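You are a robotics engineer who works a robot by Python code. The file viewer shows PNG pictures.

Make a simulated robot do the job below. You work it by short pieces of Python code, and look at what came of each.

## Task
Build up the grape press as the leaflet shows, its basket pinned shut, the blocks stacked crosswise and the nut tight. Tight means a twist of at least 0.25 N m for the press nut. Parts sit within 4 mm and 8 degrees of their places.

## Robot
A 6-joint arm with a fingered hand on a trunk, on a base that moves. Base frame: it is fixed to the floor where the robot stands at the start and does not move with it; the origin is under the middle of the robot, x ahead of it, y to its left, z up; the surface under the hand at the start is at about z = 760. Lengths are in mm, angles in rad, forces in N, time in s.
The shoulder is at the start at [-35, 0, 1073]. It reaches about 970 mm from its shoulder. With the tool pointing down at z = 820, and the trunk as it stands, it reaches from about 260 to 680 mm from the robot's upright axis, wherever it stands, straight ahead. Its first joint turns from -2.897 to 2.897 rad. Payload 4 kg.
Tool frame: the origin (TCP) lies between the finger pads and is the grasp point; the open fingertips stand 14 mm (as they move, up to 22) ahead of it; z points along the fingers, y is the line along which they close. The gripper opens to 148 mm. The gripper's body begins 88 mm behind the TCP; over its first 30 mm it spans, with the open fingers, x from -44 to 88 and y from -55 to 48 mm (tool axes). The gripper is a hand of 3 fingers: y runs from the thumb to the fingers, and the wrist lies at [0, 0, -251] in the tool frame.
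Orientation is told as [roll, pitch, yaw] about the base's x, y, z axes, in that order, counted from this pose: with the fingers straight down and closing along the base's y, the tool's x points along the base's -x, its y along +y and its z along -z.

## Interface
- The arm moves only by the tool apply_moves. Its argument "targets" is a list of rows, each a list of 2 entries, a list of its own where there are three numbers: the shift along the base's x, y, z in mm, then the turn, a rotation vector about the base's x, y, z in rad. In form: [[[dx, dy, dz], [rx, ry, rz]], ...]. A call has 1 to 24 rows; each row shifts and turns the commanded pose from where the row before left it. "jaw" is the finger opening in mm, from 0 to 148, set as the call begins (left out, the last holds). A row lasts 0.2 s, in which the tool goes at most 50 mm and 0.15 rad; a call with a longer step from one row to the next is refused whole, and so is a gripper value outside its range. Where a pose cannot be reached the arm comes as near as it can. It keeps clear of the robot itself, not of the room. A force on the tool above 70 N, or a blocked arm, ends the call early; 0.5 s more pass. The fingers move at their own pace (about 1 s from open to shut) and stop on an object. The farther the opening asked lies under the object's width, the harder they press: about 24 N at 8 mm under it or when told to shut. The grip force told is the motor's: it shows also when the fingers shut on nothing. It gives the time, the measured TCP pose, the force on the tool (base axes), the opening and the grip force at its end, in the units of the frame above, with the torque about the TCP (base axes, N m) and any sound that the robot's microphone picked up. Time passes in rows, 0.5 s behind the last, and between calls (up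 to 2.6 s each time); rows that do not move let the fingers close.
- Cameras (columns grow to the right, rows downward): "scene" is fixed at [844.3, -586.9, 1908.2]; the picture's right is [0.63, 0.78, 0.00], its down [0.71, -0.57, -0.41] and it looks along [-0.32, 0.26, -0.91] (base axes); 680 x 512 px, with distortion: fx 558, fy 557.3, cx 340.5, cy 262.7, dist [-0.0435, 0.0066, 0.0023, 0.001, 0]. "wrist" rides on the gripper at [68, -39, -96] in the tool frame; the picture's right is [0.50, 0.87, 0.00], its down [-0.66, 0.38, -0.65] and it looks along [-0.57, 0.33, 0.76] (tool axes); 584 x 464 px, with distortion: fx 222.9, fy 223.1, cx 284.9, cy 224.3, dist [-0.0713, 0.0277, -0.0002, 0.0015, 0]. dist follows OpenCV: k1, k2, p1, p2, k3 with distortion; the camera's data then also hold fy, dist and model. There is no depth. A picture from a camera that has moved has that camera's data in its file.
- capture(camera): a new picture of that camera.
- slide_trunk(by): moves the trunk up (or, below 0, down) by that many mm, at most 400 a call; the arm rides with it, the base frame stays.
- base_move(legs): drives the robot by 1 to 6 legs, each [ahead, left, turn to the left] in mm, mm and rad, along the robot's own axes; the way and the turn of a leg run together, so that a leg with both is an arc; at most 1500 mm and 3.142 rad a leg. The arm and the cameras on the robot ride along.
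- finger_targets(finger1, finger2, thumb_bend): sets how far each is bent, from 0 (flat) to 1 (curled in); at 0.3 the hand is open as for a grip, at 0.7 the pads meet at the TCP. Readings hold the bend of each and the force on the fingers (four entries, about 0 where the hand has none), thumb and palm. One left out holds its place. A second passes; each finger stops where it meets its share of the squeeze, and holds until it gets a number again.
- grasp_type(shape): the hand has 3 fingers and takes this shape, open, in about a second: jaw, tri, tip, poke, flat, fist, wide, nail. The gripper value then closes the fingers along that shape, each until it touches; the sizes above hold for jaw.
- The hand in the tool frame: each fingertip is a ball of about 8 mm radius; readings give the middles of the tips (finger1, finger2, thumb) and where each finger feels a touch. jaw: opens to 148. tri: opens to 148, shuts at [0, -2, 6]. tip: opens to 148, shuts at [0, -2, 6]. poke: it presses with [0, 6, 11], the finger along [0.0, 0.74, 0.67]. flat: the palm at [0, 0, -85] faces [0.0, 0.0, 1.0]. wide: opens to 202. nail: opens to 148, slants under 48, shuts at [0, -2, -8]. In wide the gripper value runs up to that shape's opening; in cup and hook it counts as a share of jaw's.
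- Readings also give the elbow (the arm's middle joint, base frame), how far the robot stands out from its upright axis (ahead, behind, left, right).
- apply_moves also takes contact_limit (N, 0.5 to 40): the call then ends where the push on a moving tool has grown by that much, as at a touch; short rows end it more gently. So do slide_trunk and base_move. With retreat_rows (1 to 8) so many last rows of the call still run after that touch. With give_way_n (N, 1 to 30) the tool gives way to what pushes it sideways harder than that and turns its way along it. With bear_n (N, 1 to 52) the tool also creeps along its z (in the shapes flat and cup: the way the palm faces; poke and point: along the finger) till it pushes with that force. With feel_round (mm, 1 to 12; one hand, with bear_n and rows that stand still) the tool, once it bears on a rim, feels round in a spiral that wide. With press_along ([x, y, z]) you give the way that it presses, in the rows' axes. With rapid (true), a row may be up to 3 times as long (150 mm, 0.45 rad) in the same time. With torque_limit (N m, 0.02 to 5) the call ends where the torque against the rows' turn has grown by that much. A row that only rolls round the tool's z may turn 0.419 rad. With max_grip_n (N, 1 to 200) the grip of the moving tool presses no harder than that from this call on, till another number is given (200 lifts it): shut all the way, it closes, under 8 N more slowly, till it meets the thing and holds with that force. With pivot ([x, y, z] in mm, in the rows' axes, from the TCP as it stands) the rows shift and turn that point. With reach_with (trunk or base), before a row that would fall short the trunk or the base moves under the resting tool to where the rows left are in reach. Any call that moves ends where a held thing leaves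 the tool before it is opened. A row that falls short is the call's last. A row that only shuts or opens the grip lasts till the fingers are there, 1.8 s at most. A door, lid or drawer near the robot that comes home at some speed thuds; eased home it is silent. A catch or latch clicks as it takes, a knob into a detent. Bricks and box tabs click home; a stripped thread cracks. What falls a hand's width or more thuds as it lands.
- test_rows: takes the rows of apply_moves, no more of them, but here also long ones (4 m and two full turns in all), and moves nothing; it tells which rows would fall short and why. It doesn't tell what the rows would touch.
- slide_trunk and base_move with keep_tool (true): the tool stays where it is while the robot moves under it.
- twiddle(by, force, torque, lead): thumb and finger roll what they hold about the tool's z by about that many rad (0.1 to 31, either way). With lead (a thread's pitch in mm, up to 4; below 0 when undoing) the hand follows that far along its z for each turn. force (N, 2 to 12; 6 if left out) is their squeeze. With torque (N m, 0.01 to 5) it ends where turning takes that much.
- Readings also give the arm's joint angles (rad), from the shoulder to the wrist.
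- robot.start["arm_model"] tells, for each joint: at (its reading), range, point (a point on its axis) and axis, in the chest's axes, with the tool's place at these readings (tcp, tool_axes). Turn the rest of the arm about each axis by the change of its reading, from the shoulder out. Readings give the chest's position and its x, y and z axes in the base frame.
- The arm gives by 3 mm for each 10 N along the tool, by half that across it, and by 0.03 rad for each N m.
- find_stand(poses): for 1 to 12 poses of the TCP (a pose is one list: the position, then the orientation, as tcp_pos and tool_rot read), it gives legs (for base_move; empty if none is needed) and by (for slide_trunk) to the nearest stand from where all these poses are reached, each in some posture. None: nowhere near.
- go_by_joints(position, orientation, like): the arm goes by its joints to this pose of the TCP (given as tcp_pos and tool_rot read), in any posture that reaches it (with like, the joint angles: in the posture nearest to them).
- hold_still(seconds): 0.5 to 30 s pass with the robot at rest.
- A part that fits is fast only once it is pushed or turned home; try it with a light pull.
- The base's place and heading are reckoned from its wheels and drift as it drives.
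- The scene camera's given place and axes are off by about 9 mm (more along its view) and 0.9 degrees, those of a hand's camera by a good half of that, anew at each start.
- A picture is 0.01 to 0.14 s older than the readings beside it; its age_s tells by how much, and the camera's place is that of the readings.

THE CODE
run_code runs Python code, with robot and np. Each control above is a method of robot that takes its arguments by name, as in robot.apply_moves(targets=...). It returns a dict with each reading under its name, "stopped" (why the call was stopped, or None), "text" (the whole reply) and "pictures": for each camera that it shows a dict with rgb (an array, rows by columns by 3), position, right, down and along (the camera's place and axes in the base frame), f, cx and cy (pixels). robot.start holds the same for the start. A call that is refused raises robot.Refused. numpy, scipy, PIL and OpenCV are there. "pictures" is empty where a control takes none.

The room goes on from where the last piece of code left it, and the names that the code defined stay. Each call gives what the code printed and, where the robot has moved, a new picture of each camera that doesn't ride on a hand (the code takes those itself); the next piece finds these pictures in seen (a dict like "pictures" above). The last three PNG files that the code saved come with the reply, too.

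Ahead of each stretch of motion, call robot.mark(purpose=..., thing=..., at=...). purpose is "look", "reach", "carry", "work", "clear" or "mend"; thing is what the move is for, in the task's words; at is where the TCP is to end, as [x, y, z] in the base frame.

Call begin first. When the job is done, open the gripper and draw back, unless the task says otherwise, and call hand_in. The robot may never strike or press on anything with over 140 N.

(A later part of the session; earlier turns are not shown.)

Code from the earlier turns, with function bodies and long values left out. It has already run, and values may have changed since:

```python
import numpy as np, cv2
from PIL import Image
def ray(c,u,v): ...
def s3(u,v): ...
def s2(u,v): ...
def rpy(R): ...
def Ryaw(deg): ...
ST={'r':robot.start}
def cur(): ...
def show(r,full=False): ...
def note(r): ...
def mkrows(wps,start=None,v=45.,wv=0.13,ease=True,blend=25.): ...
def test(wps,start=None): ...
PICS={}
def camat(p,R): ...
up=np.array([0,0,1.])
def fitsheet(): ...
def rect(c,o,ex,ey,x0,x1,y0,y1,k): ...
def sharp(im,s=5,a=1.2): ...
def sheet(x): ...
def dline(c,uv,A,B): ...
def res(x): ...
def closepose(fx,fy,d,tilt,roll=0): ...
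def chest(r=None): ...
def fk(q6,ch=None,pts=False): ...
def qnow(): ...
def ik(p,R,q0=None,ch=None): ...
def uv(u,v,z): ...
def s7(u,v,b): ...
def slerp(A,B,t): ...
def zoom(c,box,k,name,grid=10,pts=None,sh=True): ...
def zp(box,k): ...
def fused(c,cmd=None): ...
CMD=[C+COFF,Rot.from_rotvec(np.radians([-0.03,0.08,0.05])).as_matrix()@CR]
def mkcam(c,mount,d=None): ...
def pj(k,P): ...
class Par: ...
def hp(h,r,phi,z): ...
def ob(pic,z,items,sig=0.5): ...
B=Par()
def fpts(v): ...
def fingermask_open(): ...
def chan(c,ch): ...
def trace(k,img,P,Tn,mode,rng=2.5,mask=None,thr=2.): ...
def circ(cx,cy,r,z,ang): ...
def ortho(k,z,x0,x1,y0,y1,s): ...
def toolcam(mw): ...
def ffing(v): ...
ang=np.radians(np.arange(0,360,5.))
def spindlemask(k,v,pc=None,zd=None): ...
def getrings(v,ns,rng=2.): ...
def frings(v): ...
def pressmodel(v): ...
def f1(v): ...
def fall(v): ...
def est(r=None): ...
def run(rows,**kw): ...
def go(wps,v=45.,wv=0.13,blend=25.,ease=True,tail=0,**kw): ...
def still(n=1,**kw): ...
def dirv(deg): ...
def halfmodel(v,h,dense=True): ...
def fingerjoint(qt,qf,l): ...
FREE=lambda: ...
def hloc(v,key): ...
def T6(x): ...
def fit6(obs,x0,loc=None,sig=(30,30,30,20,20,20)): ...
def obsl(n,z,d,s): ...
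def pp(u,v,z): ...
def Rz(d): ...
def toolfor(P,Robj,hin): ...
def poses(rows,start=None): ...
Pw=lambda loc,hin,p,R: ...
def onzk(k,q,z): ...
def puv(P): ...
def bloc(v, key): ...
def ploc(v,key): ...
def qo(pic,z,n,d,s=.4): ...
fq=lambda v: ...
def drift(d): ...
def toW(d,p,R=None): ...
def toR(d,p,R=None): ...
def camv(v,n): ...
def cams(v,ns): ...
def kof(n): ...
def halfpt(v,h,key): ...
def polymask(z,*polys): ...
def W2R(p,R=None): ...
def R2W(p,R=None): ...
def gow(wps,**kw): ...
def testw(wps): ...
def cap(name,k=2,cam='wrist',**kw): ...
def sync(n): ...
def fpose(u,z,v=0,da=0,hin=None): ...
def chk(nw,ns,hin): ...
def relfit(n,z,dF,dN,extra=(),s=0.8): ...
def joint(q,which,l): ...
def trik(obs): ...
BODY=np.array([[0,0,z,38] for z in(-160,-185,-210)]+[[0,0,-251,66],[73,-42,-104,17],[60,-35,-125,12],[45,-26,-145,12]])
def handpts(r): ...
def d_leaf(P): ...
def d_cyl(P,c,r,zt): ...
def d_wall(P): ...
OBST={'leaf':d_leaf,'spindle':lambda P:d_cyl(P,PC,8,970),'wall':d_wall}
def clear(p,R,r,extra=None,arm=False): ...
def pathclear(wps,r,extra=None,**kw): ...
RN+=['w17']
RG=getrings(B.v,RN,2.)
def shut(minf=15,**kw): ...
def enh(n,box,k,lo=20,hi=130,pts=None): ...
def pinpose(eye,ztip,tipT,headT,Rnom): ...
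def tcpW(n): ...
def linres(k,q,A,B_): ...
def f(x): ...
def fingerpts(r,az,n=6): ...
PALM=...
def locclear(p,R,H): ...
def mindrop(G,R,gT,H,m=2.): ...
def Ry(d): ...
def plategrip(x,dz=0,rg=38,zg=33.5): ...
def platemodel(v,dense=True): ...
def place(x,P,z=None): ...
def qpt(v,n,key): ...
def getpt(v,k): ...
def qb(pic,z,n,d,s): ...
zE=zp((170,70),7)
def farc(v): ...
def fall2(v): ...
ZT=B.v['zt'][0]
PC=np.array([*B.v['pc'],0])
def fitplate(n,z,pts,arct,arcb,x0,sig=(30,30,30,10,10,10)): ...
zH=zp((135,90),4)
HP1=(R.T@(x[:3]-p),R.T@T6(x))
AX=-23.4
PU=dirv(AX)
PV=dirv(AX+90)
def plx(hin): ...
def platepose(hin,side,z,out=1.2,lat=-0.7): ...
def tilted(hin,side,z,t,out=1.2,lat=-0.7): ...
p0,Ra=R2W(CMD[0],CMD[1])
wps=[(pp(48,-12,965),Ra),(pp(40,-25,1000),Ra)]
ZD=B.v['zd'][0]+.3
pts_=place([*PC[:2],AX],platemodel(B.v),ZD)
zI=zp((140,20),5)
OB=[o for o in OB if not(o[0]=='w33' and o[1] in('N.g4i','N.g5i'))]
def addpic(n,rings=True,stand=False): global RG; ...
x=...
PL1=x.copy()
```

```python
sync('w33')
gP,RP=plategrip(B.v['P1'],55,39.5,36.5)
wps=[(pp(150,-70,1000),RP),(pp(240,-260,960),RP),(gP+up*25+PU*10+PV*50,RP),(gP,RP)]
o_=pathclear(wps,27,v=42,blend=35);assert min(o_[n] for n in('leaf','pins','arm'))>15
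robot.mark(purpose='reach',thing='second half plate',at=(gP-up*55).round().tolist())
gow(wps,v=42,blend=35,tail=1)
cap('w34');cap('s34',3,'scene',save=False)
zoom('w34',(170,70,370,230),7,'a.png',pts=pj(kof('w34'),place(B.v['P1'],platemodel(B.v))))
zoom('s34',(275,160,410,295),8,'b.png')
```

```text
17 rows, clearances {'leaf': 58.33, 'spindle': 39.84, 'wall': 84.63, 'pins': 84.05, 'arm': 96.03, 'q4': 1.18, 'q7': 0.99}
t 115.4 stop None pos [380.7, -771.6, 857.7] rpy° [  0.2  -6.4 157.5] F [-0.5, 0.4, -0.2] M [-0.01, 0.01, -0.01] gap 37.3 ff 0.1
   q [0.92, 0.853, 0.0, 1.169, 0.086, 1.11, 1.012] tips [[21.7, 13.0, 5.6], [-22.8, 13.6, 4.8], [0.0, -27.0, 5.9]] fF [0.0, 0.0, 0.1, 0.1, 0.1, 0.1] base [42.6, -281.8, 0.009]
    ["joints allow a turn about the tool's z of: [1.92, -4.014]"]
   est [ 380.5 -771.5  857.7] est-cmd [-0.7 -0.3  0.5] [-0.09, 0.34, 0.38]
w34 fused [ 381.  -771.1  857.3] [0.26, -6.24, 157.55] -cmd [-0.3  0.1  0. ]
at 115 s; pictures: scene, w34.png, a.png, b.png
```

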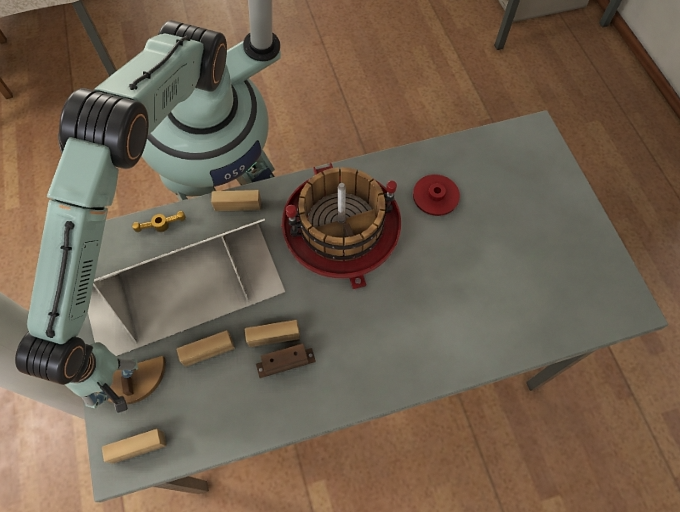

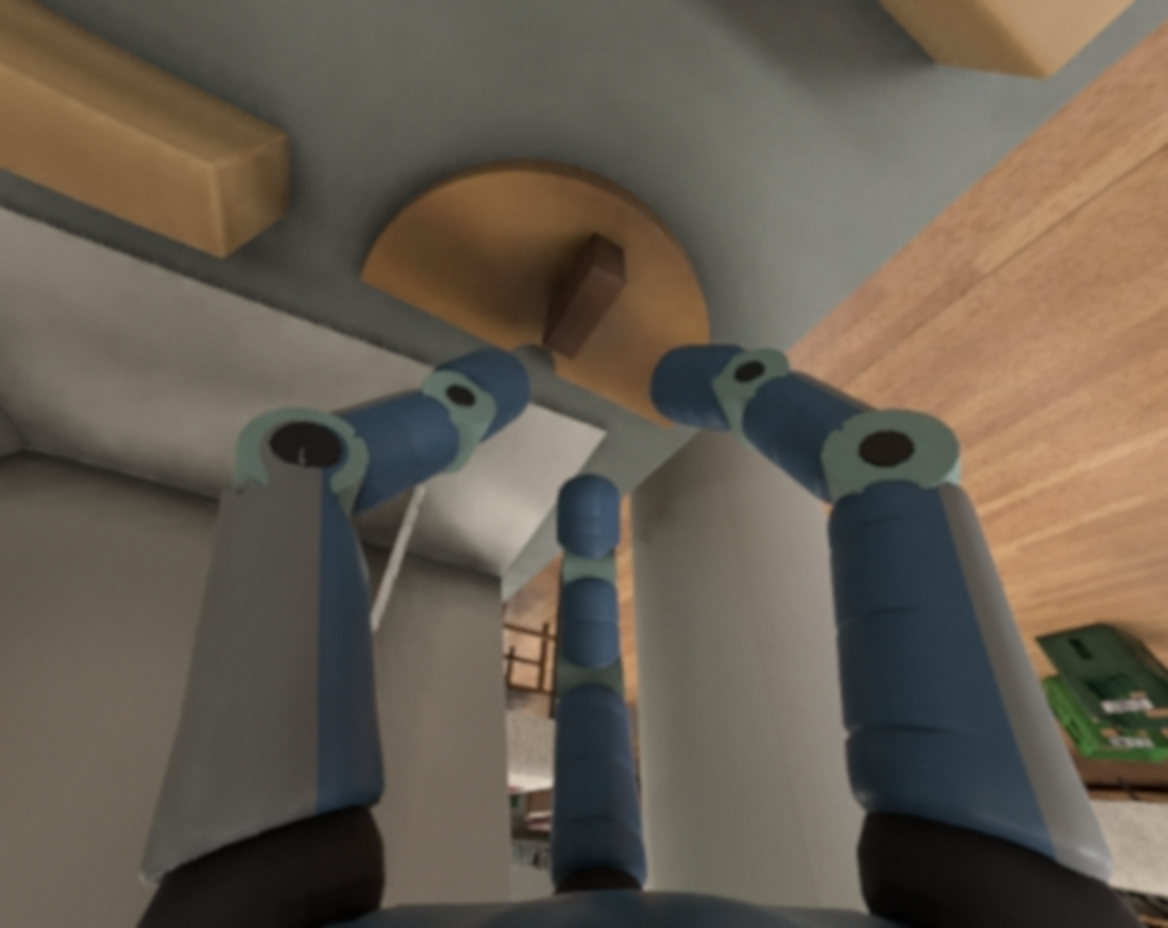

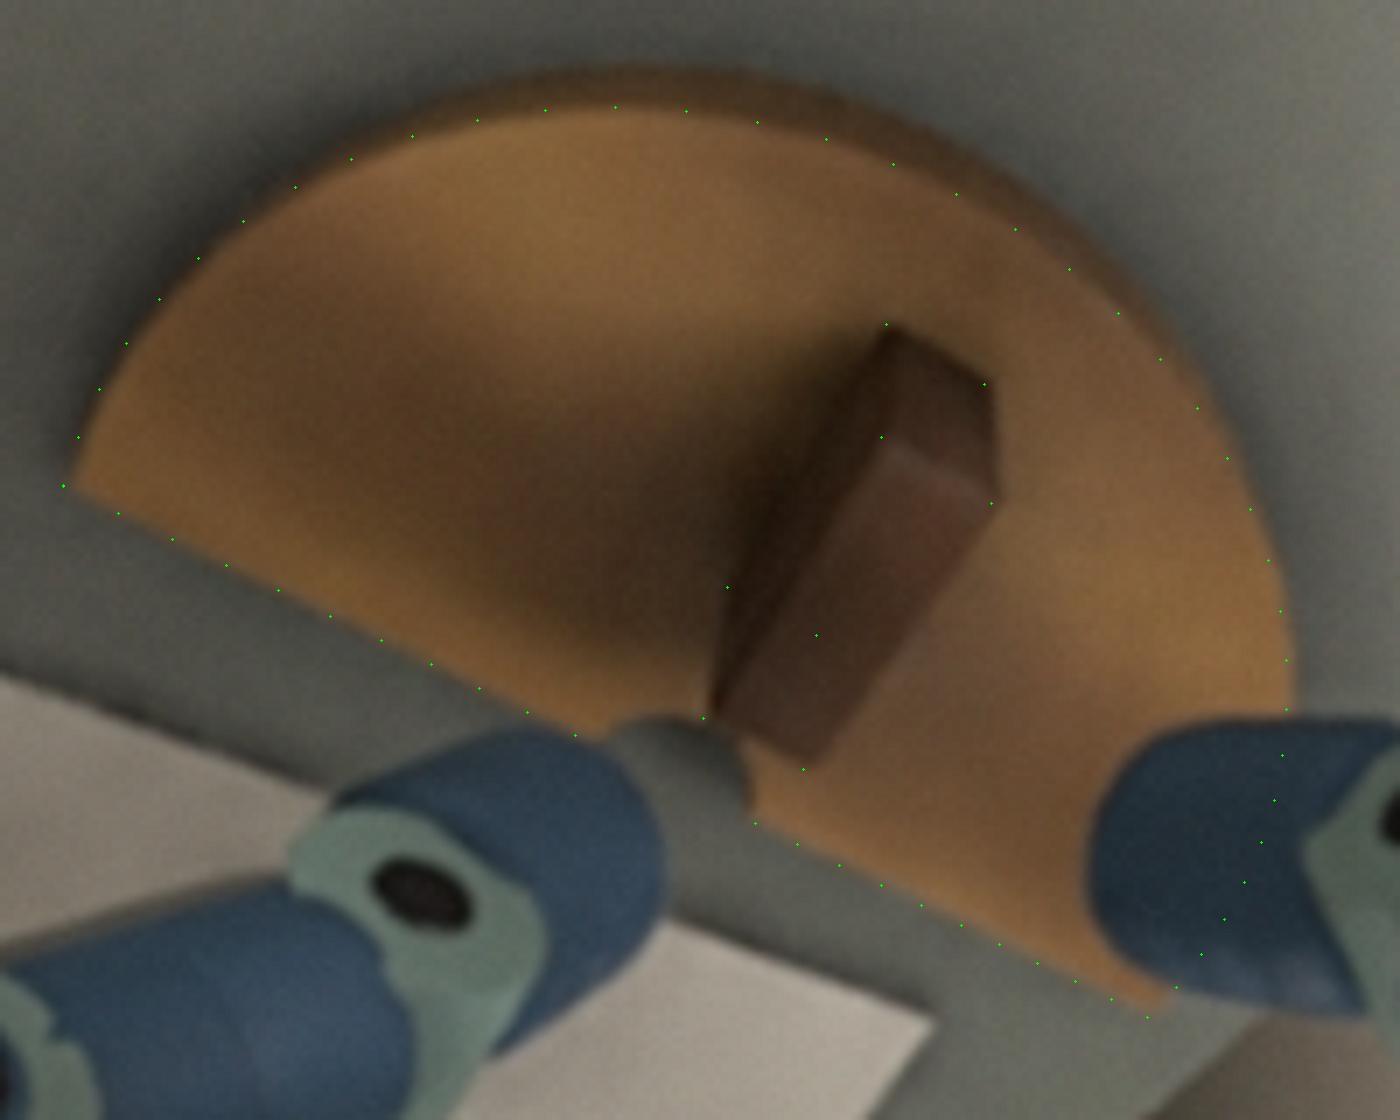

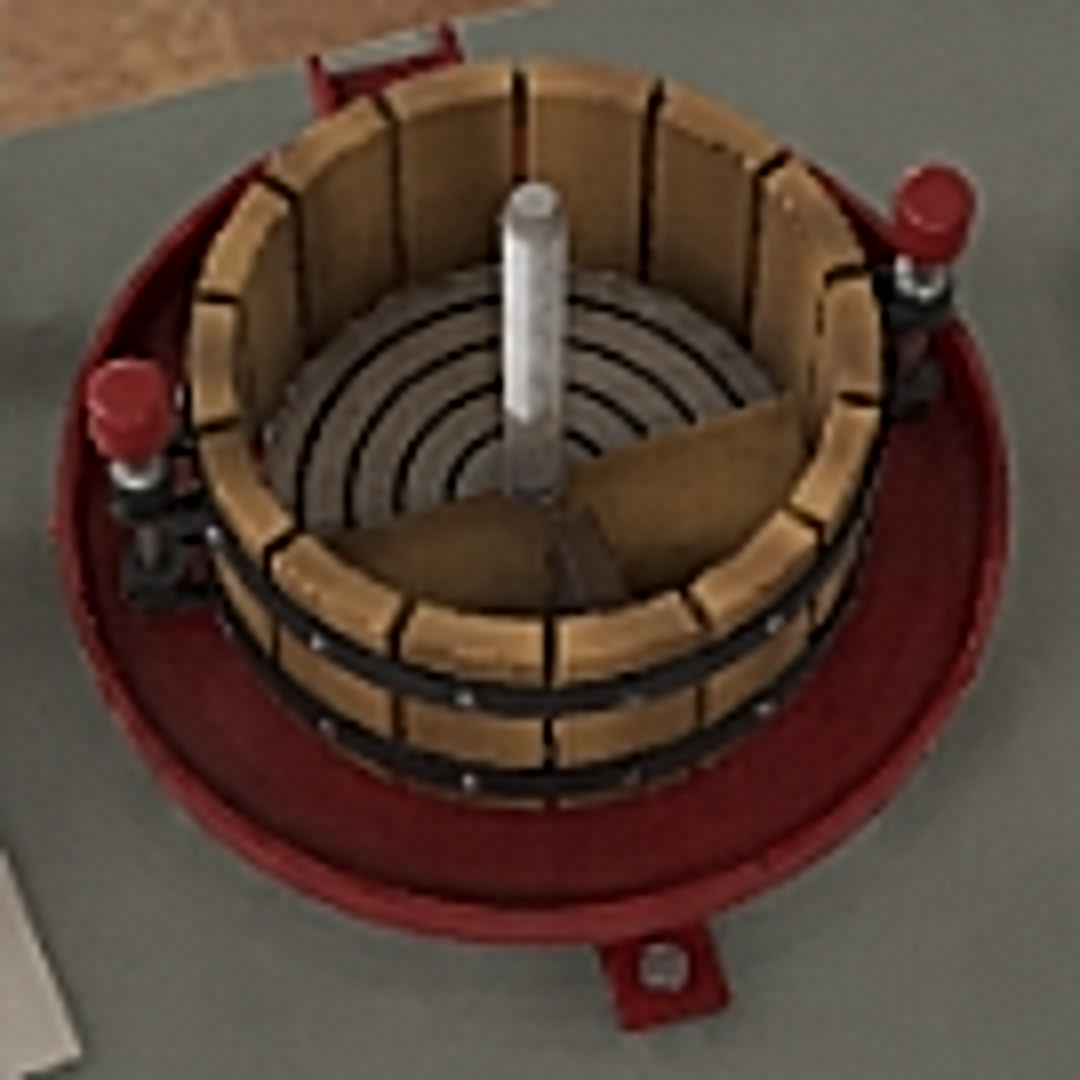

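```python
x=fitplate('w34',zE,{'c+t':(68,486),'c-t':(1155,1018),'+ft':(890,440),'-ft':(1002,503),'+nt':(708,715),'-nt':(812,770),'+fb':(893,324),'-fb':(992,385)},((120,365),(260,212),(420,135),(640,106),(850,145),(1070,265),(1200,405),(1290,660)),((500,82),(650,63),(820,92)),[*B.v['P1'][:2],ZT,0.01,0.01,-23],(30,30,.7,.2,.2,10))
P1x=np.array([x[0],x[1],x[5]]);print(B.v['P1'])
z8=zp((275,160),8)
def basketfit(ns,dF,dN):
    Lq=Par();Lq.add('F',B.v['F']);Lq.add('N',B.v['N']);k=kof(ns)
    Lq.solve(lambda v:[(pj(k,halfpt(dict(B.v,**v),h,key))[0]-z8(*q))/.4 for h,d in(('F',dF),('N',dN)) for key,q in d.items()])
    for h,a in(('F',0),('N',180)): print(h,puv(np.r_[Lq.v[h][:2],0]),round(Lq.v[h][2]-a-AX,2))
    return Lq
f87=lambda q:((q[0]+.5)*8/7-.5,(q[1]+.5)*8/7-.5)
basketfit('s18',{k:f87(q) for k,q in dict(g1m=(249,470),g2m=(355,543),g3m=(487,556),g4m=(610,526),g5m=(708,447),g6m=(754,343)).items()},{k:f87(q) for k,q in dict(g1m=(676,142),g2m=(571,86),g3m=(454,70),g4m=(338,93),g5m=(242,161),g6m=(190,260)).items()})
Lq=basketfit('s34',dict(g1m=(282,540),g2m=(400,622),g3m=(549,640),g4m=(692,607),g5m=(805,518),g6m=(860,400)),dict(g1m=(772,163),g2m=(653,98),g3m=(519,80),g4m=(386,107),g5m=(277,185),g6m=(217,297)))
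def azline(k,qs): 
    return [np.degrees(np.arctan2(*ray(k,*q)[1::-1])).round(1) for q in qs]
print('scene',kof('s0')['position'],azline(kof('s0'),[s3(0,880),s3(228,1030),s3(0,1165),s3(245,1255)]))
print('w34',kof('w34')['position'],azline(kof('w34'),[s2(632,495),s2(640,880)]))
print('w27',kof('w27')['position'],azline(kof('w27'),[s2(750,605),s2(790,870)]))
print('w1',kof('w1')['position'],azline(kof('w1'),[s2(222,210),s2(60,800)]))
```

```text
fit [345.32, -748.51, 760.72, 0.0, 0.06, -23.14] rms 0.44 sd [0.18, 0.19, 0.41, 0.17, 0.18, 0.21]
[ 345.3 -747.8  -23.1]
F [-0.3  0.4  0. ] -0.12
N [0.6 0.3 0. ] -0.69
F [ 0.7 -0.4  0. ] -0.84
N [0.7 0.2 0. ] -0.68
scene [ 842.9 -587.  1914.6] [np.float64(-160.1), np.float64(-160.2), np.float64(-148.0), np.float64(-148.2)]
w34 [ 463.3 -760.7  938.7] [np.float64(-165.6), np.float64(-166.6)]
w27 [ 618.1 -667.1  942.2] [np.float64(-159.7), np.float64(-161.4)]
w1 [  31.  -504.9 1046.5] [np.float64(-62.7), np.float64(-62.9)]
at 115 s; pictures: none, as the robot has not moved
```

```python
PIL_=np.array([160,-918,0.]);OBST['pillar']=lambda P:d_cyl(P,PIL_,80,3000)
NC=np.r_[PC[:2]+(PU*.7)[:2],0]
sync('w34')
gP,RP=plategrip(P1x,0,39.5,36.8)
gow([(gP+up*20,RP),(gP,RP)],v=18,blend=5)
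print('err',R2W(est()[0])-gP)
r=shut(minf=9,max_grip_n=12)
if r['finger forces'][4]<5: r=still(2)
assert r['finger_force']>9
robot.mark(purpose='carry',thing='second half plate',at=pp(-40,9,887).round().tolist())
go([(CMD[0]+up*70+PU*12,None)],v=16,tail=1)
cap('w35',save=False)
p,R=tcpW('w35')
zoom('w35',(135,90,385,280),4,'a.png',pts=pj(kof('w35'),Pw(platemodel(B.v),HP1,p,R)))
```

```text
t 116.8 stop None pos [382.7, -773.2, 802.9] rpy° [ -0.1  -5.8 157. ] F [-0.3, -0.1, 0.7] M [-0.01, 0.0, 0.01] gap 37.3 ff 0.0
   q [0.913, 0.937, 0.0, 1.171, 0.101, 1.021, 1.012] tips [[21.7, 13.0, 5.6], [-22.8, 13.6, 4.8], [0.0, -27.0, 5.9]] fF [0.0, 0.1, 0.0, 0.1, 0.0, 0.0] base [42.6, -281.8, 0.009]
    ["joints allow a turn about the tool's z of: [1.92, -4.014]"]
   est [ 381.7 -772.9  802.9] est-cmd [ 0.5 -1.   0.4] [-0.0, -0.24, -0.05]
err [ 0.5 -1.   0.4]
t 118.5 stop None pos [383.1, -773.2, 802.7] rpy° [  0.1  -5.8 157. ] F [0.5, 0.2, -0.7] M [-0.01, -0.03, -0.01] gap 15.3 ff 11.9
   q [0.913, 0.937, 0.0, 1.171, 0.101, 1.021, 1.014] tips [[6.4, 2.2, 6.5], [-5.8, 3.2, 4.9], [-0.2, -23.0, 5.4]] fF [0.0, 0.0, 0.0, 0.0, 4.6, 0.1] base [42.6, -281.8, 0.009]
    ['mean force: [-0.1, -0.26, 0.13]', 'touch: [-, -, [-0.1, -16.6, 6.3]]', "joints allow a turn about the tool's z of: [1.92, -4.014]"]
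   est [ 382.  -772.9  802.8] est-cmd [ 0.8 -1.   0.2] [-0.06, -0.21, -0.1]
t 119.1 stop None pos [383.1, -773.2, 802.6] rpy° [  0.1  -5.8 157. ] F [-0.1, 1.0, -0.2] M [0.0, -0.01, -0.02] gap 16.2 ff 12.1
   q [0.913, 0.937, 0.0, 1.171, 0.101, 1.019, 1.012] tips [[4.8, 2.8, 5.1], [-5.8, 3.2, 4.9], [0.2, -22.7, 4.7]] fF [0.1, 0.1, 0.0, 0.1, 9.9, 0.1] base [42.6, -281.8, 0.009]
    ['mean force: [-0.16, 0.02, 0.14]', 'touch: [-, -, [-0.2, -17.2, 5.0]]', "joints allow a turn about the tool's z of: [1.92, -4.014]"]
   est [ 382.1 -773.1  802.7] est-cmd [ 0.9 -1.2  0.1] [-0.1, -0.24, -0.04]
t 120.7 stop None pos [393.5, -777.4, 873.4] rpy° [  0.1  -5.7 157. ] F [-0.4, 0.8, -1.2] M [-0.03, 0.0, -0.01] gap 16.2 ff 11.9
   q [0.918, 0.864, 0.0, 1.098, 0.094, 1.166, 1.023] tips [[4.8, 2.8, 5.1], [-5.8, 3.2, 4.9], [0.2, -22.7, 4.7]] fF [0.0, 0.0, 0.1, 0.1, 9.8, 0.0] base [42.6, -281.8, 0.009]
    ['touch: [-, -, [-0.1, -17.1, 5.8]]', "joints allow a turn about the tool's z of: [1.92, -4.014]"]
   est [ 392.8 -777.1  873.1] est-cmd [ 0.6 -0.4  0.5] [-0.09, -0.28, -0.05]
w35 fused [ 392.8 -777.1  873. ] [0.04, -5.69, 157.12] -cmd [ 0.8 -0.5  0.6]
at 121 s; pictures: scene, a.png
```

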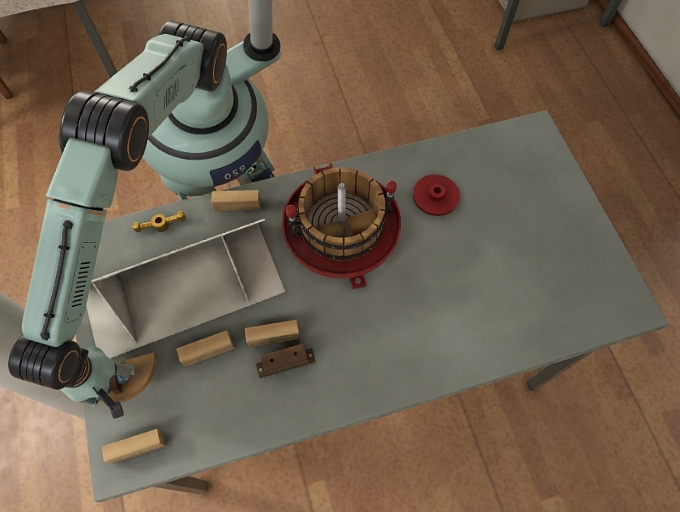

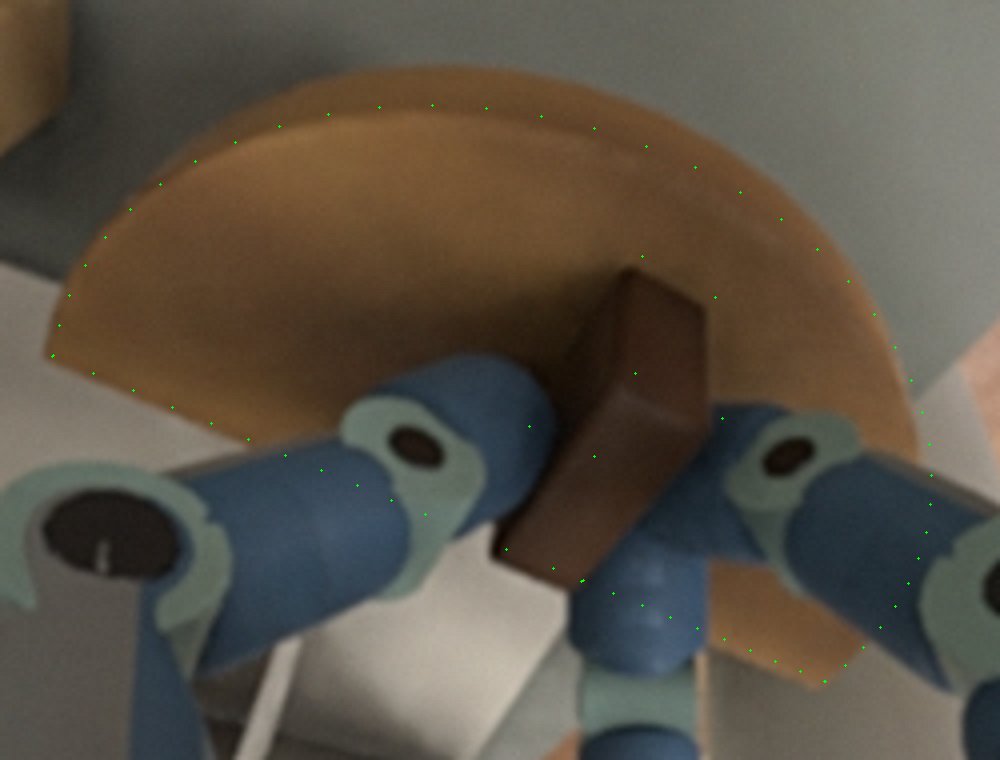

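```python
x=fitplate('w35',zH,{'c+t':(44,357),'c-t':(818,690),'+ft':(620,393),'-ft':(708,437),'+nt':(487,558),'-nt':(570,595),'+fb':(628,265),'-fb':(707,308)},((90,255),(250,138),(440,110),(640,160),(790,258)),((320,82),(450,64),(640,102),(800,200)),[*(P1x[:2]+12*PU[:2]),ZT+70.3,0.01,0.01,-23],(30,30,1,1,1,10))
p,R=tcpW('w35');HP2=(R.T@(x[:3]-p),R.T@T6(x));print(HP2[0])
TH2=AX+180+2.8
def nearpose(z,out=1.6,t=0,lat=0.):
    c=np.array([33,0,8.]);Ro=Rz(TH2)@Ry(-t);return toolfor(PC+dirv(TH2)*out+dirv(TH2+90)*lat+up*z+Rz(TH2)@c-Ro@c,Ro,HP2)
def bytcp(P,th): return np.array(P),toolfor([0,0,0],Rz(th),HP2)[1]
sync('w35')
wps=[bytcp(pp(270,-380,950),15),bytcp(pp(230,-150,1020),75),bytcp(pp(90,0,1042),130),nearpose(997,-25),nearpose(992,6),nearpose(960,3),nearpose(908)]
o_=pathclear(wps,[6.5,6.5,22],plx(HP2),v=32,wv=.14,blend=12)
for z in(846,844,842,840): print(z,{k:round(v,1) for k,v in clear(*nearpose(z,1.6,1.5),[8,8,29]).items()})
assert o_['leaf']>20 and o_['spindle']>1.5 and o_['pins']>10
gow(wps,v=32,wv=.14,blend=12,tail=1)
cap('w36',save=False);cap('s36',3,'scene',save=False)
p,R=tcpW('w36');print('plate',puv(p+R@HP2[0]))
k=kof('w36');pts_=np.vstack([Pw(platemodel(B.v),HP2,p,R),circ(*NC[:2],80.5,899.6,ang),circ(*PC[:2],6,B.v['sp'][2],ang[::6])])
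zoom('w36',(100,60,500,340),4,'a.png',pts=pj(k,pts_))
zoom('s36',(275,150,410,285),7,'b.png',pts=pj(kof('s36'),pts_))
```

```text
fit [356.97, -753.7, 830.0, -0.96, -1.72, -23.28] rms 1.26 sd [0.22, 0.21, 0.36, 0.24, 0.28, 0.2]
[-35.5  -9.1  46.6]
29 rows, clearances {'leaf': 48.1, 'spindle': 3.16, 'wall': 9.06, 'pins': 21.12, 'pillar': 119.99, 'arm': 115.49, 'q4': 1.11, 'q7': 2.0}
846 {'leaf': 122.2, 'spindle': 9.3, 'wall': -0.2, 'pins': 54.7, 'pillar': 621.5}
844 {'leaf': 121.9, 'spindle': 7.4, 'wall': -1.2, 'pins': 54.5, 'pillar': 621.5}
842 {'leaf': 121.7, 'spindle': 5.6, 'wall': -2.2, 'pins': 54.4, 'pillar': 621.5}
840 {'leaf': 121.5, 'spindle': 3.9, 'wall': -3.8, 'pins': 54.4, 'pillar': 621.5}
t 126.0 stop None pos [386.1, -193.6, 1038.9] rpy° [ -0.9  -7.7 -23.8] F [0.6, -0.1, -1.3] M [0.03, 0.0, 0.01] gap 16.3 ff 12.3
   q [-0.319, -0.112, 0.0, 2.1, -0.199, 0.915, -0.712] tips [[4.8, 2.8, 5.1], [-5.8, 3.2, 4.9], [0.2, -22.7, 4.7]] fF [0.1, 0.0, 0.0, 0.1, 9.6, 0.1] base [42.6, -281.8, 0.009]
    ['touch: [-, -, [0.6, -17.2, 4.8]]', "joints allow a turn about the tool's z of: [3.665, -2.269]"]
   est [ 385.  -192.6 1038.7] est-cmd [-1.  -1.   0.1] [-0.08, -0.26, -0.25]
t 127.3 stop None pos [350.1, -175.8, 947.8] rpy° [ -0.9  -7.6 -20.6] F [0.1, 0.0, -2.0] M [0.05, 0.03, 0.01] gap 16.3 ff 12.4
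   q [-0.379, -0.024, 0.0, 2.316, -0.284, 0.623, -0.602] tips [[4.8, 2.8, 5.1], [-5.8, 3.2, 4.9], [0.2, -22.7, 4.7]] fF [0.1, 0.1, 0.0, 0.0, 9.8, 0.0] base [42.6, -281.8, 0.009]
    ['touch: [-, -, [0.0, -17.2, 4.7]]', "joints allow a turn about the tool's z of: [3.491, -2.269]"]
   est [ 349.8 -175.8  947.7] est-cmd [ 0.2  0.6 -1.5] [0.03, -0.2, -0.5]
w36 fused [ 350.1 -176.2  948.2] [-0.9, -7.54, -20.55] -cmd [ 0.6  0.4 -1.3]
plate [ -1.3   0.1 907.1]
at 127 s; pictures: scene, a.png, b.png
```

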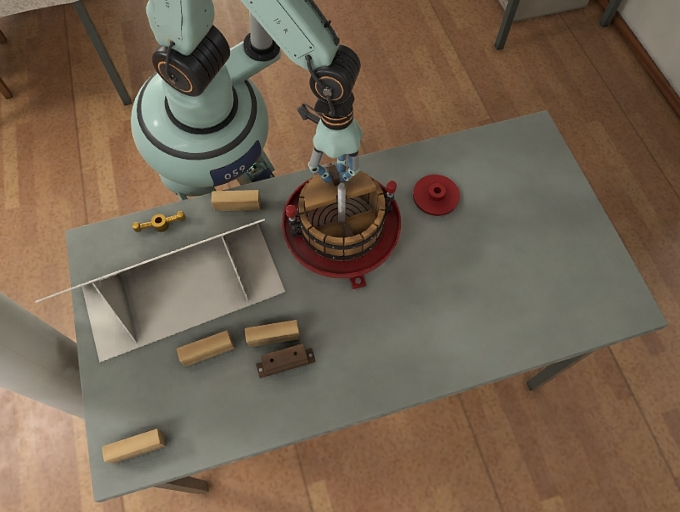

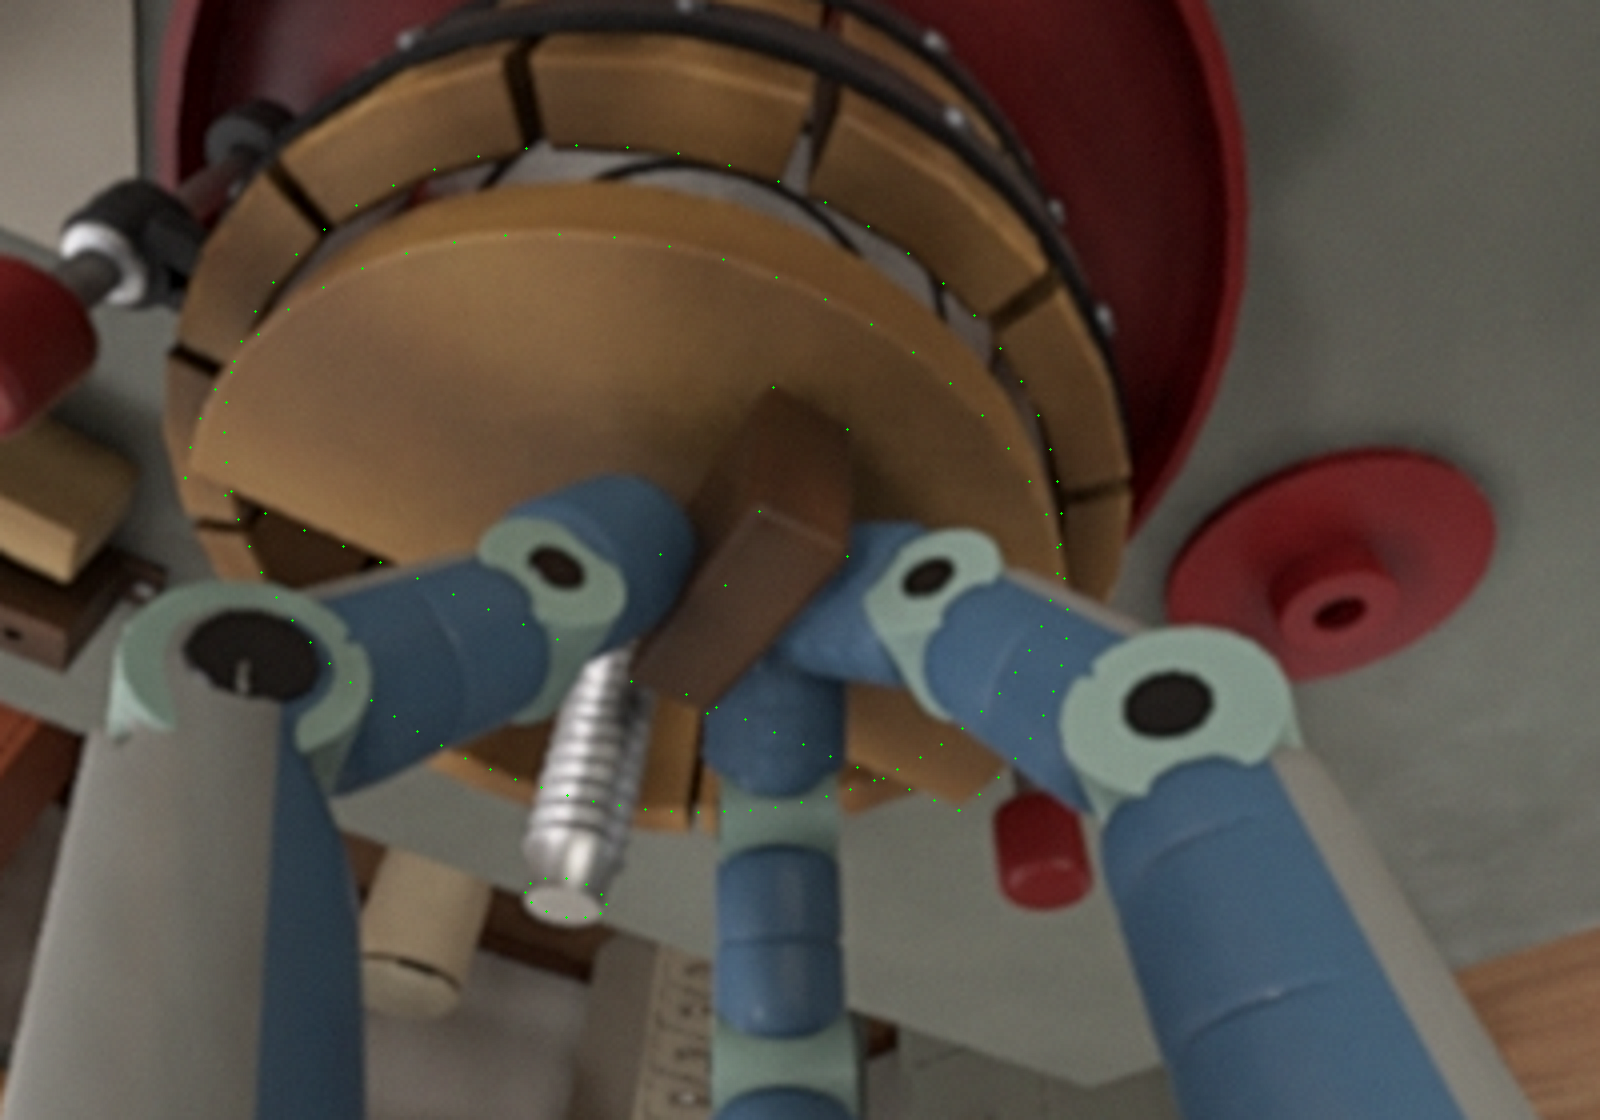

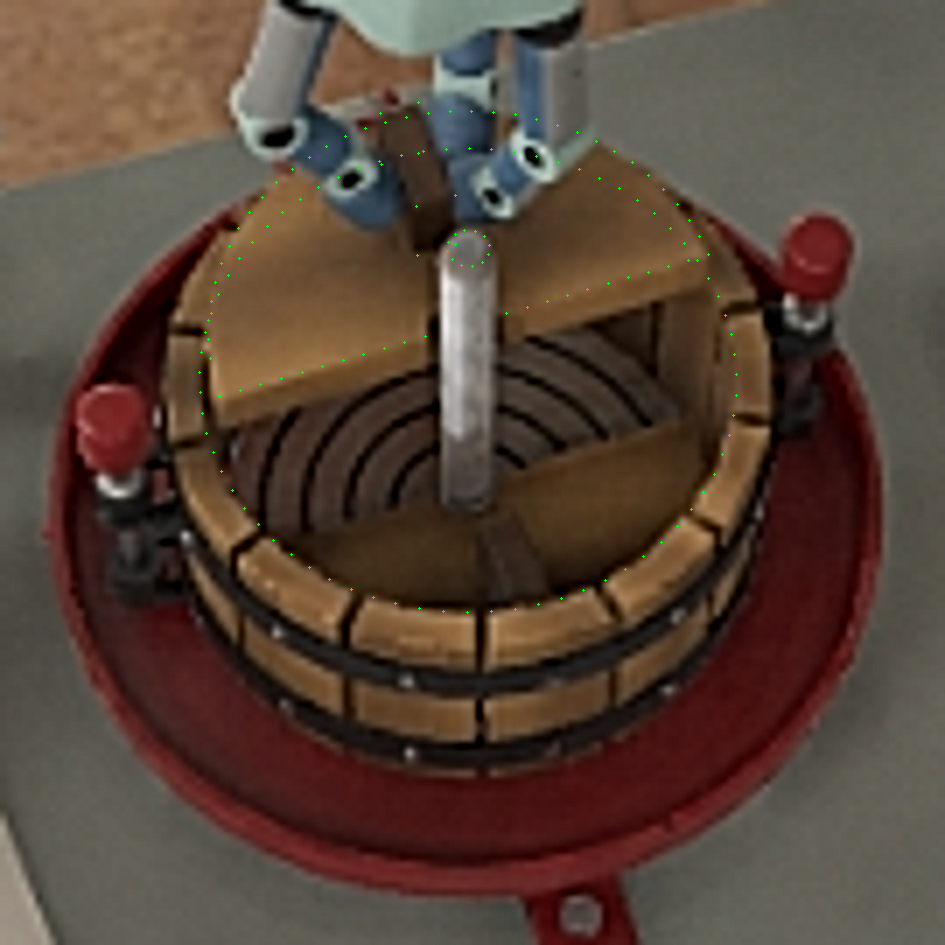

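```python
import inspect
sync('w36')
print(CMD)
```

```text
[array([ 350.1, -176.2,  948.2]), array([[-0.9,  0.4,  0.1],
       [ 0.3,  0.9, -0.1],
       [-0.1, -0. , -1. ]])]
at 127 s; pictures: none, as the robot has not moved
```

```python
np.set_printoptions(precision=2,suppress=True)
print(PALM.shape,BODY.shape,HP2)
for t in [1.5,2.5,3.5,4.5,5.5]:
    for z in [850,846,843,840,837]:
        c=clear(*nearpose(z,1.6,t),[8,8,29]);print(t,z,{k:round(v,1) for k,v in c.items() if k in('spindle','wall')}, nearpose(z,1.6,t)[0])
```

```text
(270, 4) (7, 4) (array([-35.51,  -9.07,  46.64]), array([[ 0.99,  0.  , -0.13],
       [ 0.  , -1.  , -0.02],
       [-0.13,  0.02, -0.99]]))
1.5 850 {'spindle': 13.1, 'wall': 2.7} [ 350.82 -177.26  891.71]
1.5 846 {'spindle': 9.3, 'wall': -0.2} [ 350.82 -177.26  887.71]
1.5 843 {'spindle': 6.5, 'wall': -1.6} [ 350.82 -177.26  884.71]
1.5 840 {'spindle': 3.9, 'wall': -3.8} [ 350.82 -177.26  881.71]
1.5 837 {'spindle': 1.8, 'wall': -5.6} [ 350.82 -177.26  878.71]
2.5 850 {'spindle': 12.2, 'wall': 3.6} [ 351.37 -177.47  891.83]
2.5 846 {'spindle': 8.3, 'wall': 0.8} [ 351.37 -177.47  887.83]
2.5 843 {'spindle': 5.4, 'wall': -0.6} [ 351.37 -177.47  884.83]
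2.5 840 {'spindle': 2.5, 'wall': -2.8} [ 351.37 -177.47  881.83]
2.5 837 {'spindle': -0.0, 'wall': -4.5} [ 351.37 -177.47  878.83]
3.5 850 {'spindle': 11.5, 'wall': 4.5} [ 351.93 -177.68  891.95]
3.5 846 {'spindle': 7.6, 'wall': 1.8} [ 351.93 -177.68  887.95]
3.5 843 {'spindle': 4.6, 'wall': 0.4} [ 351.93 -177.68  884.95]
3.5 840 {'spindle': 1.6, 'wall': -1.7} [ 351.93 -177.68  881.95]
3.5 837 {'spindle': -1.4, 'wall': -3.4} [ 351.93 -177.68  878.95]
4.5 850 {'spindle': 10.3, 'wall': 5.5} [ 352.48 -177.88  892.05]
4.5 846 {'spindle': 6.9, 'wall': 2.9} [ 352.48 -177.88  888.05]
4.5 843 {'spindle': 4.1, 'wall': 1.4} [ 352.48 -177.88  885.05]
4.5 840 {'spindle': 1.1, 'wall': -0.6} [ 352.48 -177.88  882.05]
4.5 837 {'spindle': -1.9, 'wall': -2.3} [ 352.48 -177.88  879.05]
5.5 850 {'spindle': 9.1, 'wall': 6.4} [ 353.04 -178.09  892.14]
5.5 846 {'spindle': 5.4, 'wall': 3.9} [ 353.04 -178.09  888.14]
5.5 843 {'spindle': 2.9, 'wall': 2.4} [ 353.04 -178.09  885.14]
5.5 840 {'spindle': 0.5, 'wall': 0.5} [ 353.04 -178.09  882.14]
5.5 837 {'spindle': -2.5, 'wall': -1.2} [ 353.04 -178.09  879.14]
at 127 s; pictures: none, as the robot has not moved
```

```python
wps=[nearpose(880,1.4,1.5),nearpose(844.5,1.5,4.5)]
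robot.mark(purpose='carry',thing='second half plate',at=W2R(*wps[-1])[0].tolist())
r=gow(wps,v=10,blend=10,ease=False,contact_limit=2.5)
print(r['text'][:900])
cap('w37');cap('s37',3,'scene',save=False)
```

```text
t 130.4 stop None pos [351.3, -178.0, 887.8] rpy° [ -1.   -3.3 -19.6] F [1.3, -0.9, -1.4] M [0.01, -0.02, 0.0] gap 16.3 ff 11.8
   q [-0.323, 0.14, 0.0, 2.32, -0.215, 0.499, -0.712] tips [[4.8, 2.8, 5.1], [-5.8, 3.2, 4.9], [0.2, -22.7, 4.7]] fF [0.0, 0.1, 0.1, 0.1, 9.7, 0.0] base [42.6, -281.8, 0.009]
    ['touch: [-, -, [-0.3, -17.0, 4.6]]', "joints allow a turn about the tool's z of: [3.665, -2.269]"]
   est [ 350.57 -178.16  887.54] est-cmd [-1.61 -0.76  1.32] [-0.15, -0.25, 0.5]
time: 130.4
tcp_pos: [351.3, -178.0, 887.8]
tool_rot: [-0.018, -0.057, -0.342]
contact_force: [1.3, -0.9, -1.4]
moment: [0.01, -0.02, 0.0]
finger_gap: 16.3
finger_force: 11.8
shape: jaw
bend: [0.71, 0.71, 0.61]
finger forces: [0.0, 0.1, 0.1, 0.1, 9.7, 0.0]
fingertips: [[4.8, 2.8, 5.1], [-5.8, 3.2, 4.9], [0.2, -22.7, 4.7]]
touch: [-, -, [-0.3, -17.0, 4.6]]
joint angles: [-0.323, 0.14, 0.0, 2.32, -0.215, 0.499, -0.712]
elbow: [149.3, -251.1, 1418.4]
joints allow a turn about the tool's z of: [3.665, -2.269]
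trunk travel left (down, up): [-225.0, 92.0]
robot x, y, heading: [42.6, -281.8, 0.009]
stands out: [364.0, 302.0, 354.0, 260.0]
chest position: [-23.8, -280.8, 1077.2]
chest axes: [[0.9856, 0.0113, -0.1686], [-0.0115, 0.9999, 0.0], [0.1686, 0.0019, 0.9857]]
w37 fused [ 351.6  -177.79  887.42] [-1.03, -3.18, -19.56] -cmd [-0.84 -0.54  1.7 ]
at 130 s; pictures: scene, w37.png
```

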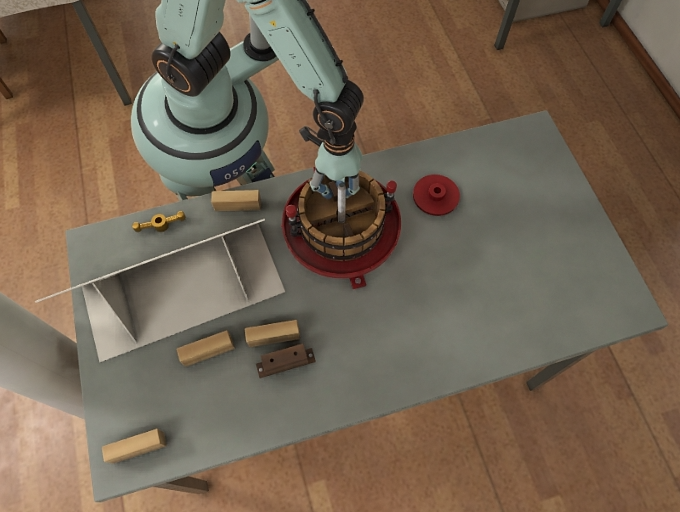

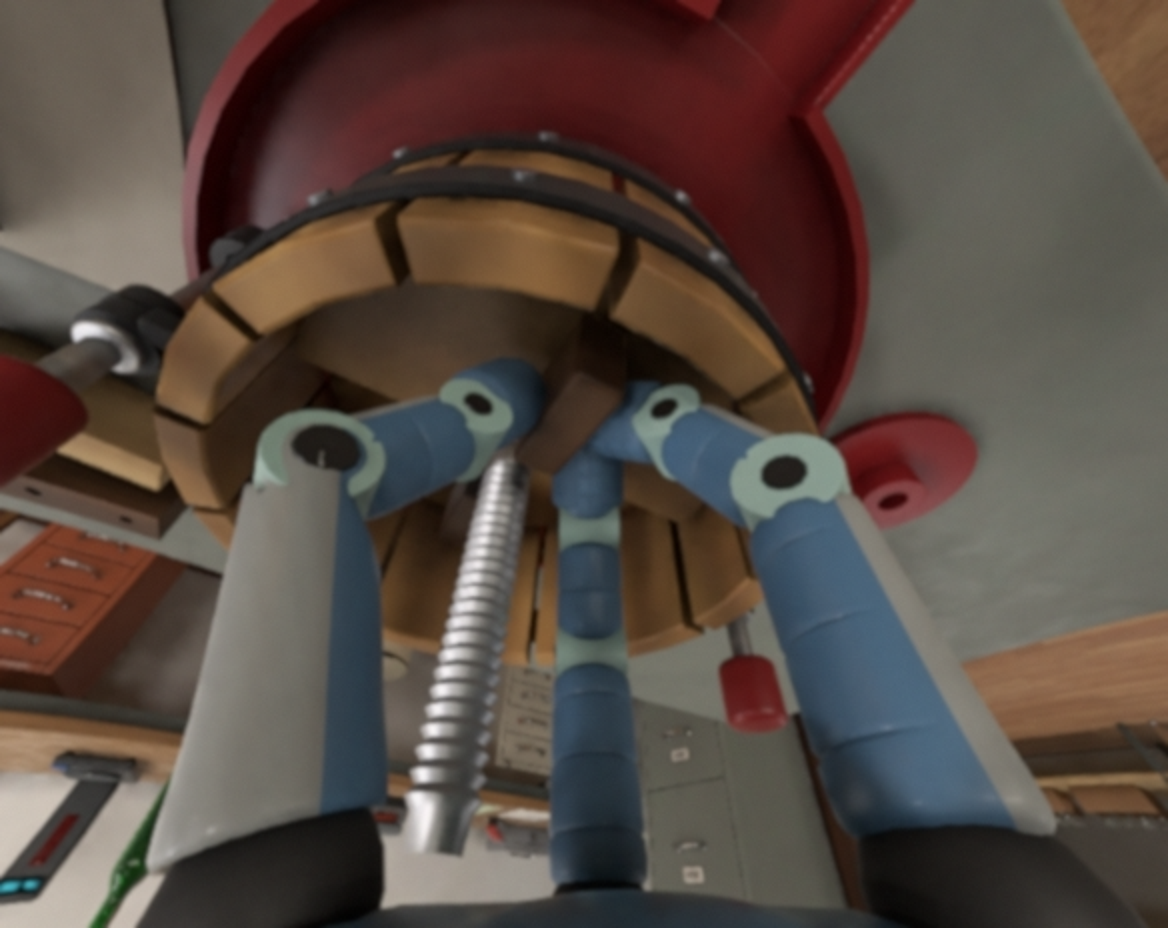

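```python
p,R=tcpW('w37');print(p,clear(p,R,[6,6.5,22.7]),clear(p,R,[8,8,29]))
Pp=p+R@HP2[0];Ro=R@HP2[1];print(puv(Pp),Pp,np.degrees(np.arctan2(Ro[1,0],Ro[0,0]))-AX-180,Ro[2])
H=handpts([6,6.5,22.7]);P=H[:,:3]@R.T+p
d=OBST['wall'](P)-H[:,3];i=np.argsort(d)[:5];print(np.c_[H[i],d[i]])
d=OBST['spindle'](P)-H[:,3];i=np.argsort(d)[:3];print(np.c_[H[i],d[i]])
print(CMD[0],PICS['w37']['fz'][0])
```

```text
[ 351.99 -178.3   887.74] {'leaf': 124.03576088994089, 'spindle': 6.898141962552131, 'wall': 3.6841677585058115, 'pins': 55.191546524614765, 'pillar': 623.9109993093216} {'leaf': 120.59625548921326, 'spindle': 6.898141962552131, 'wall': 2.4124786415915587, 'pins': 52.08670944580492, 'pillar': 620.4284858175602}
[ -2.35  -0.36 843.3 ] [ 384.4 -200.5  843.3] 3.3045146440997826 [0.07 0.   1.  ]
[[ 23.53  13.58 -19.33   8.5    3.68]
 [ 26.2   15.12 -24.5    8.75   4.48]
 [ 20.86  12.04 -14.17   8.25   5.67]
 [ 28.87  16.67 -29.67   9.     7.53]
 [ 18.19  10.5   -9.     8.     9.19]]
[[-39.39  -7.64 -91.     4.     6.9 ]
 [-37.59 -15.05 -91.     4.     6.95]
 [-30.07 -10.94 -89.     4.     7.16]]
[ 352.18 -177.41  886.23] [ 351.6  -177.79  887.42]
at 130 s; pictures: none, as the robot has not moved
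```

```python
robot.mark(purpose='clear',thing='second half plate',at=(CMD[0]+up*110).tolist())
r=robot.finger_targets(finger1=0.70,finger2=0.70,thumb_bend=0.585);ST['r']=r;show(r);print(r['text'][-300:]);print([l for l in r['text'].split('\n') if 'sound' in l.lower() or 'heard' in l.lower()])
cap('w38');cap('s38',3,'scene',save=False)
```

```text
t 131.6 stop None pos [351.2, -178.0, 888.2] rpy° [ -1.   -3.3 -19.6] F [0.9, -0.1, 0.3] M [-0.02, 0.01, 0.0] gap 19.5 ff 0.1
   q [-0.323, 0.138, 0.0, 2.32, -0.215, 0.501, -0.71] tips [[7.6, 3.9, 5.8], [-6.8, 4.8, 6.0], [0.2, -30.1, 5.6]] fF [0.0, 0.0, 0.0, 0.0, 0.0, 0.0] base [42.6, -281.8, 0.009]
    ['mean force: [-0.03, -0.01, -0.23]']
01, -0.71]
elbow: [150.1, -249.1, 1420.6]
trunk travel left (down, up): [-225.0, 92.0]
robot x, y, heading: [42.6, -281.8, 0.009]
stands out: [364.0, 302.0, 355.0, 260.0]
chest position: [-23.7, -280.8, 1077.2]
chest axes: [[0.9856, 0.0113, -0.1686], [-0.0115, 0.9999, 0.0], [0.1686, 0.0019, 0.9857]]
[]
w38 fused [ 351.27 -177.98  888.41] [-1.04, -3.18, -19.6] -cmd [-0.91 -0.57  2.18]
at 132 s; pictures: scene, w38.png
```

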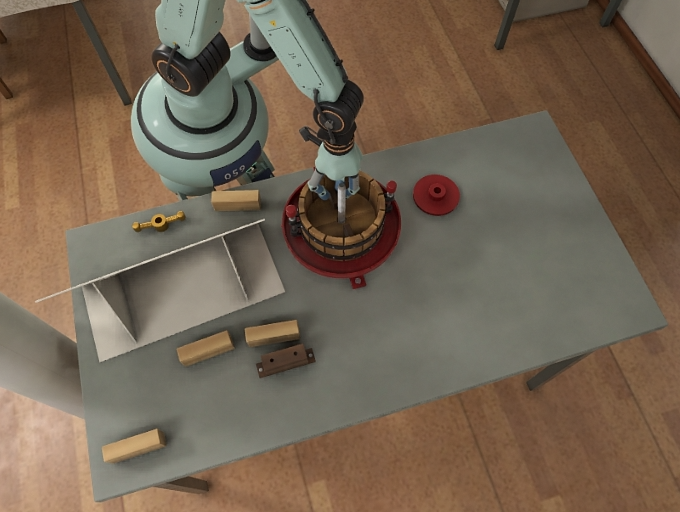

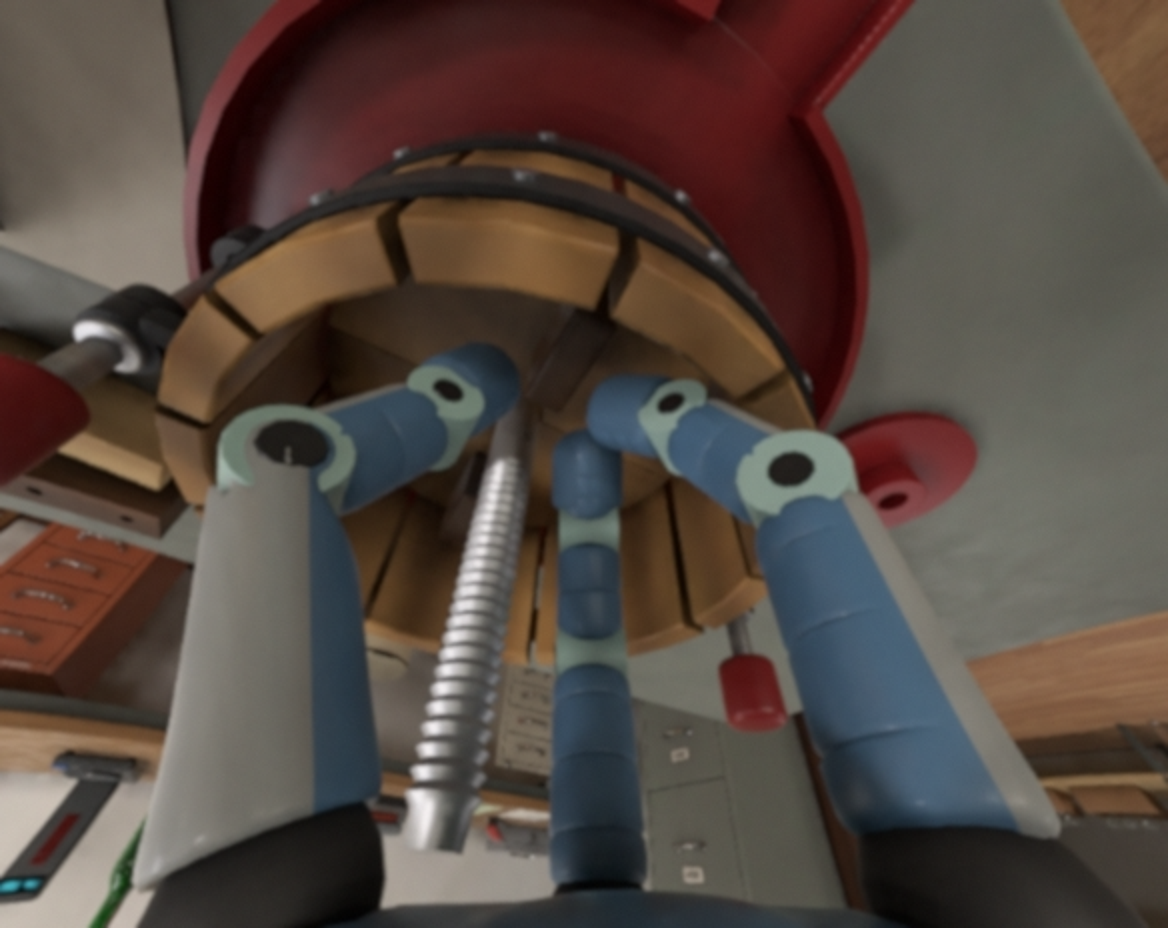

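```python
def plm(x): return x[:3]+platemodel(B.v)@T6(x).T
PL2=np.r_[pp(-1,0,815)[:2],815,0,0,AX+180+3]
Pm=np.vstack([plm(PL2),plm(PL1)])
box=(140,130,400,300)
Image.fromarray(enh('w38',box,5,10,140,pts=pj(kof('w38'),Pm))).save('a.png')
Image.fromarray(enh('w38',box,5,10,140)).save('b.png')
box2=(295,165,395,265)
Image.fromarray(np.hstack([enh('s38',box2,8,10,170),enh('s38',box2,8,10,170,pts=pj(kof('s38'),Pm))])).save('c.png')
```

```text
at 132 s; pictures: a.png, b.png, c.png
```

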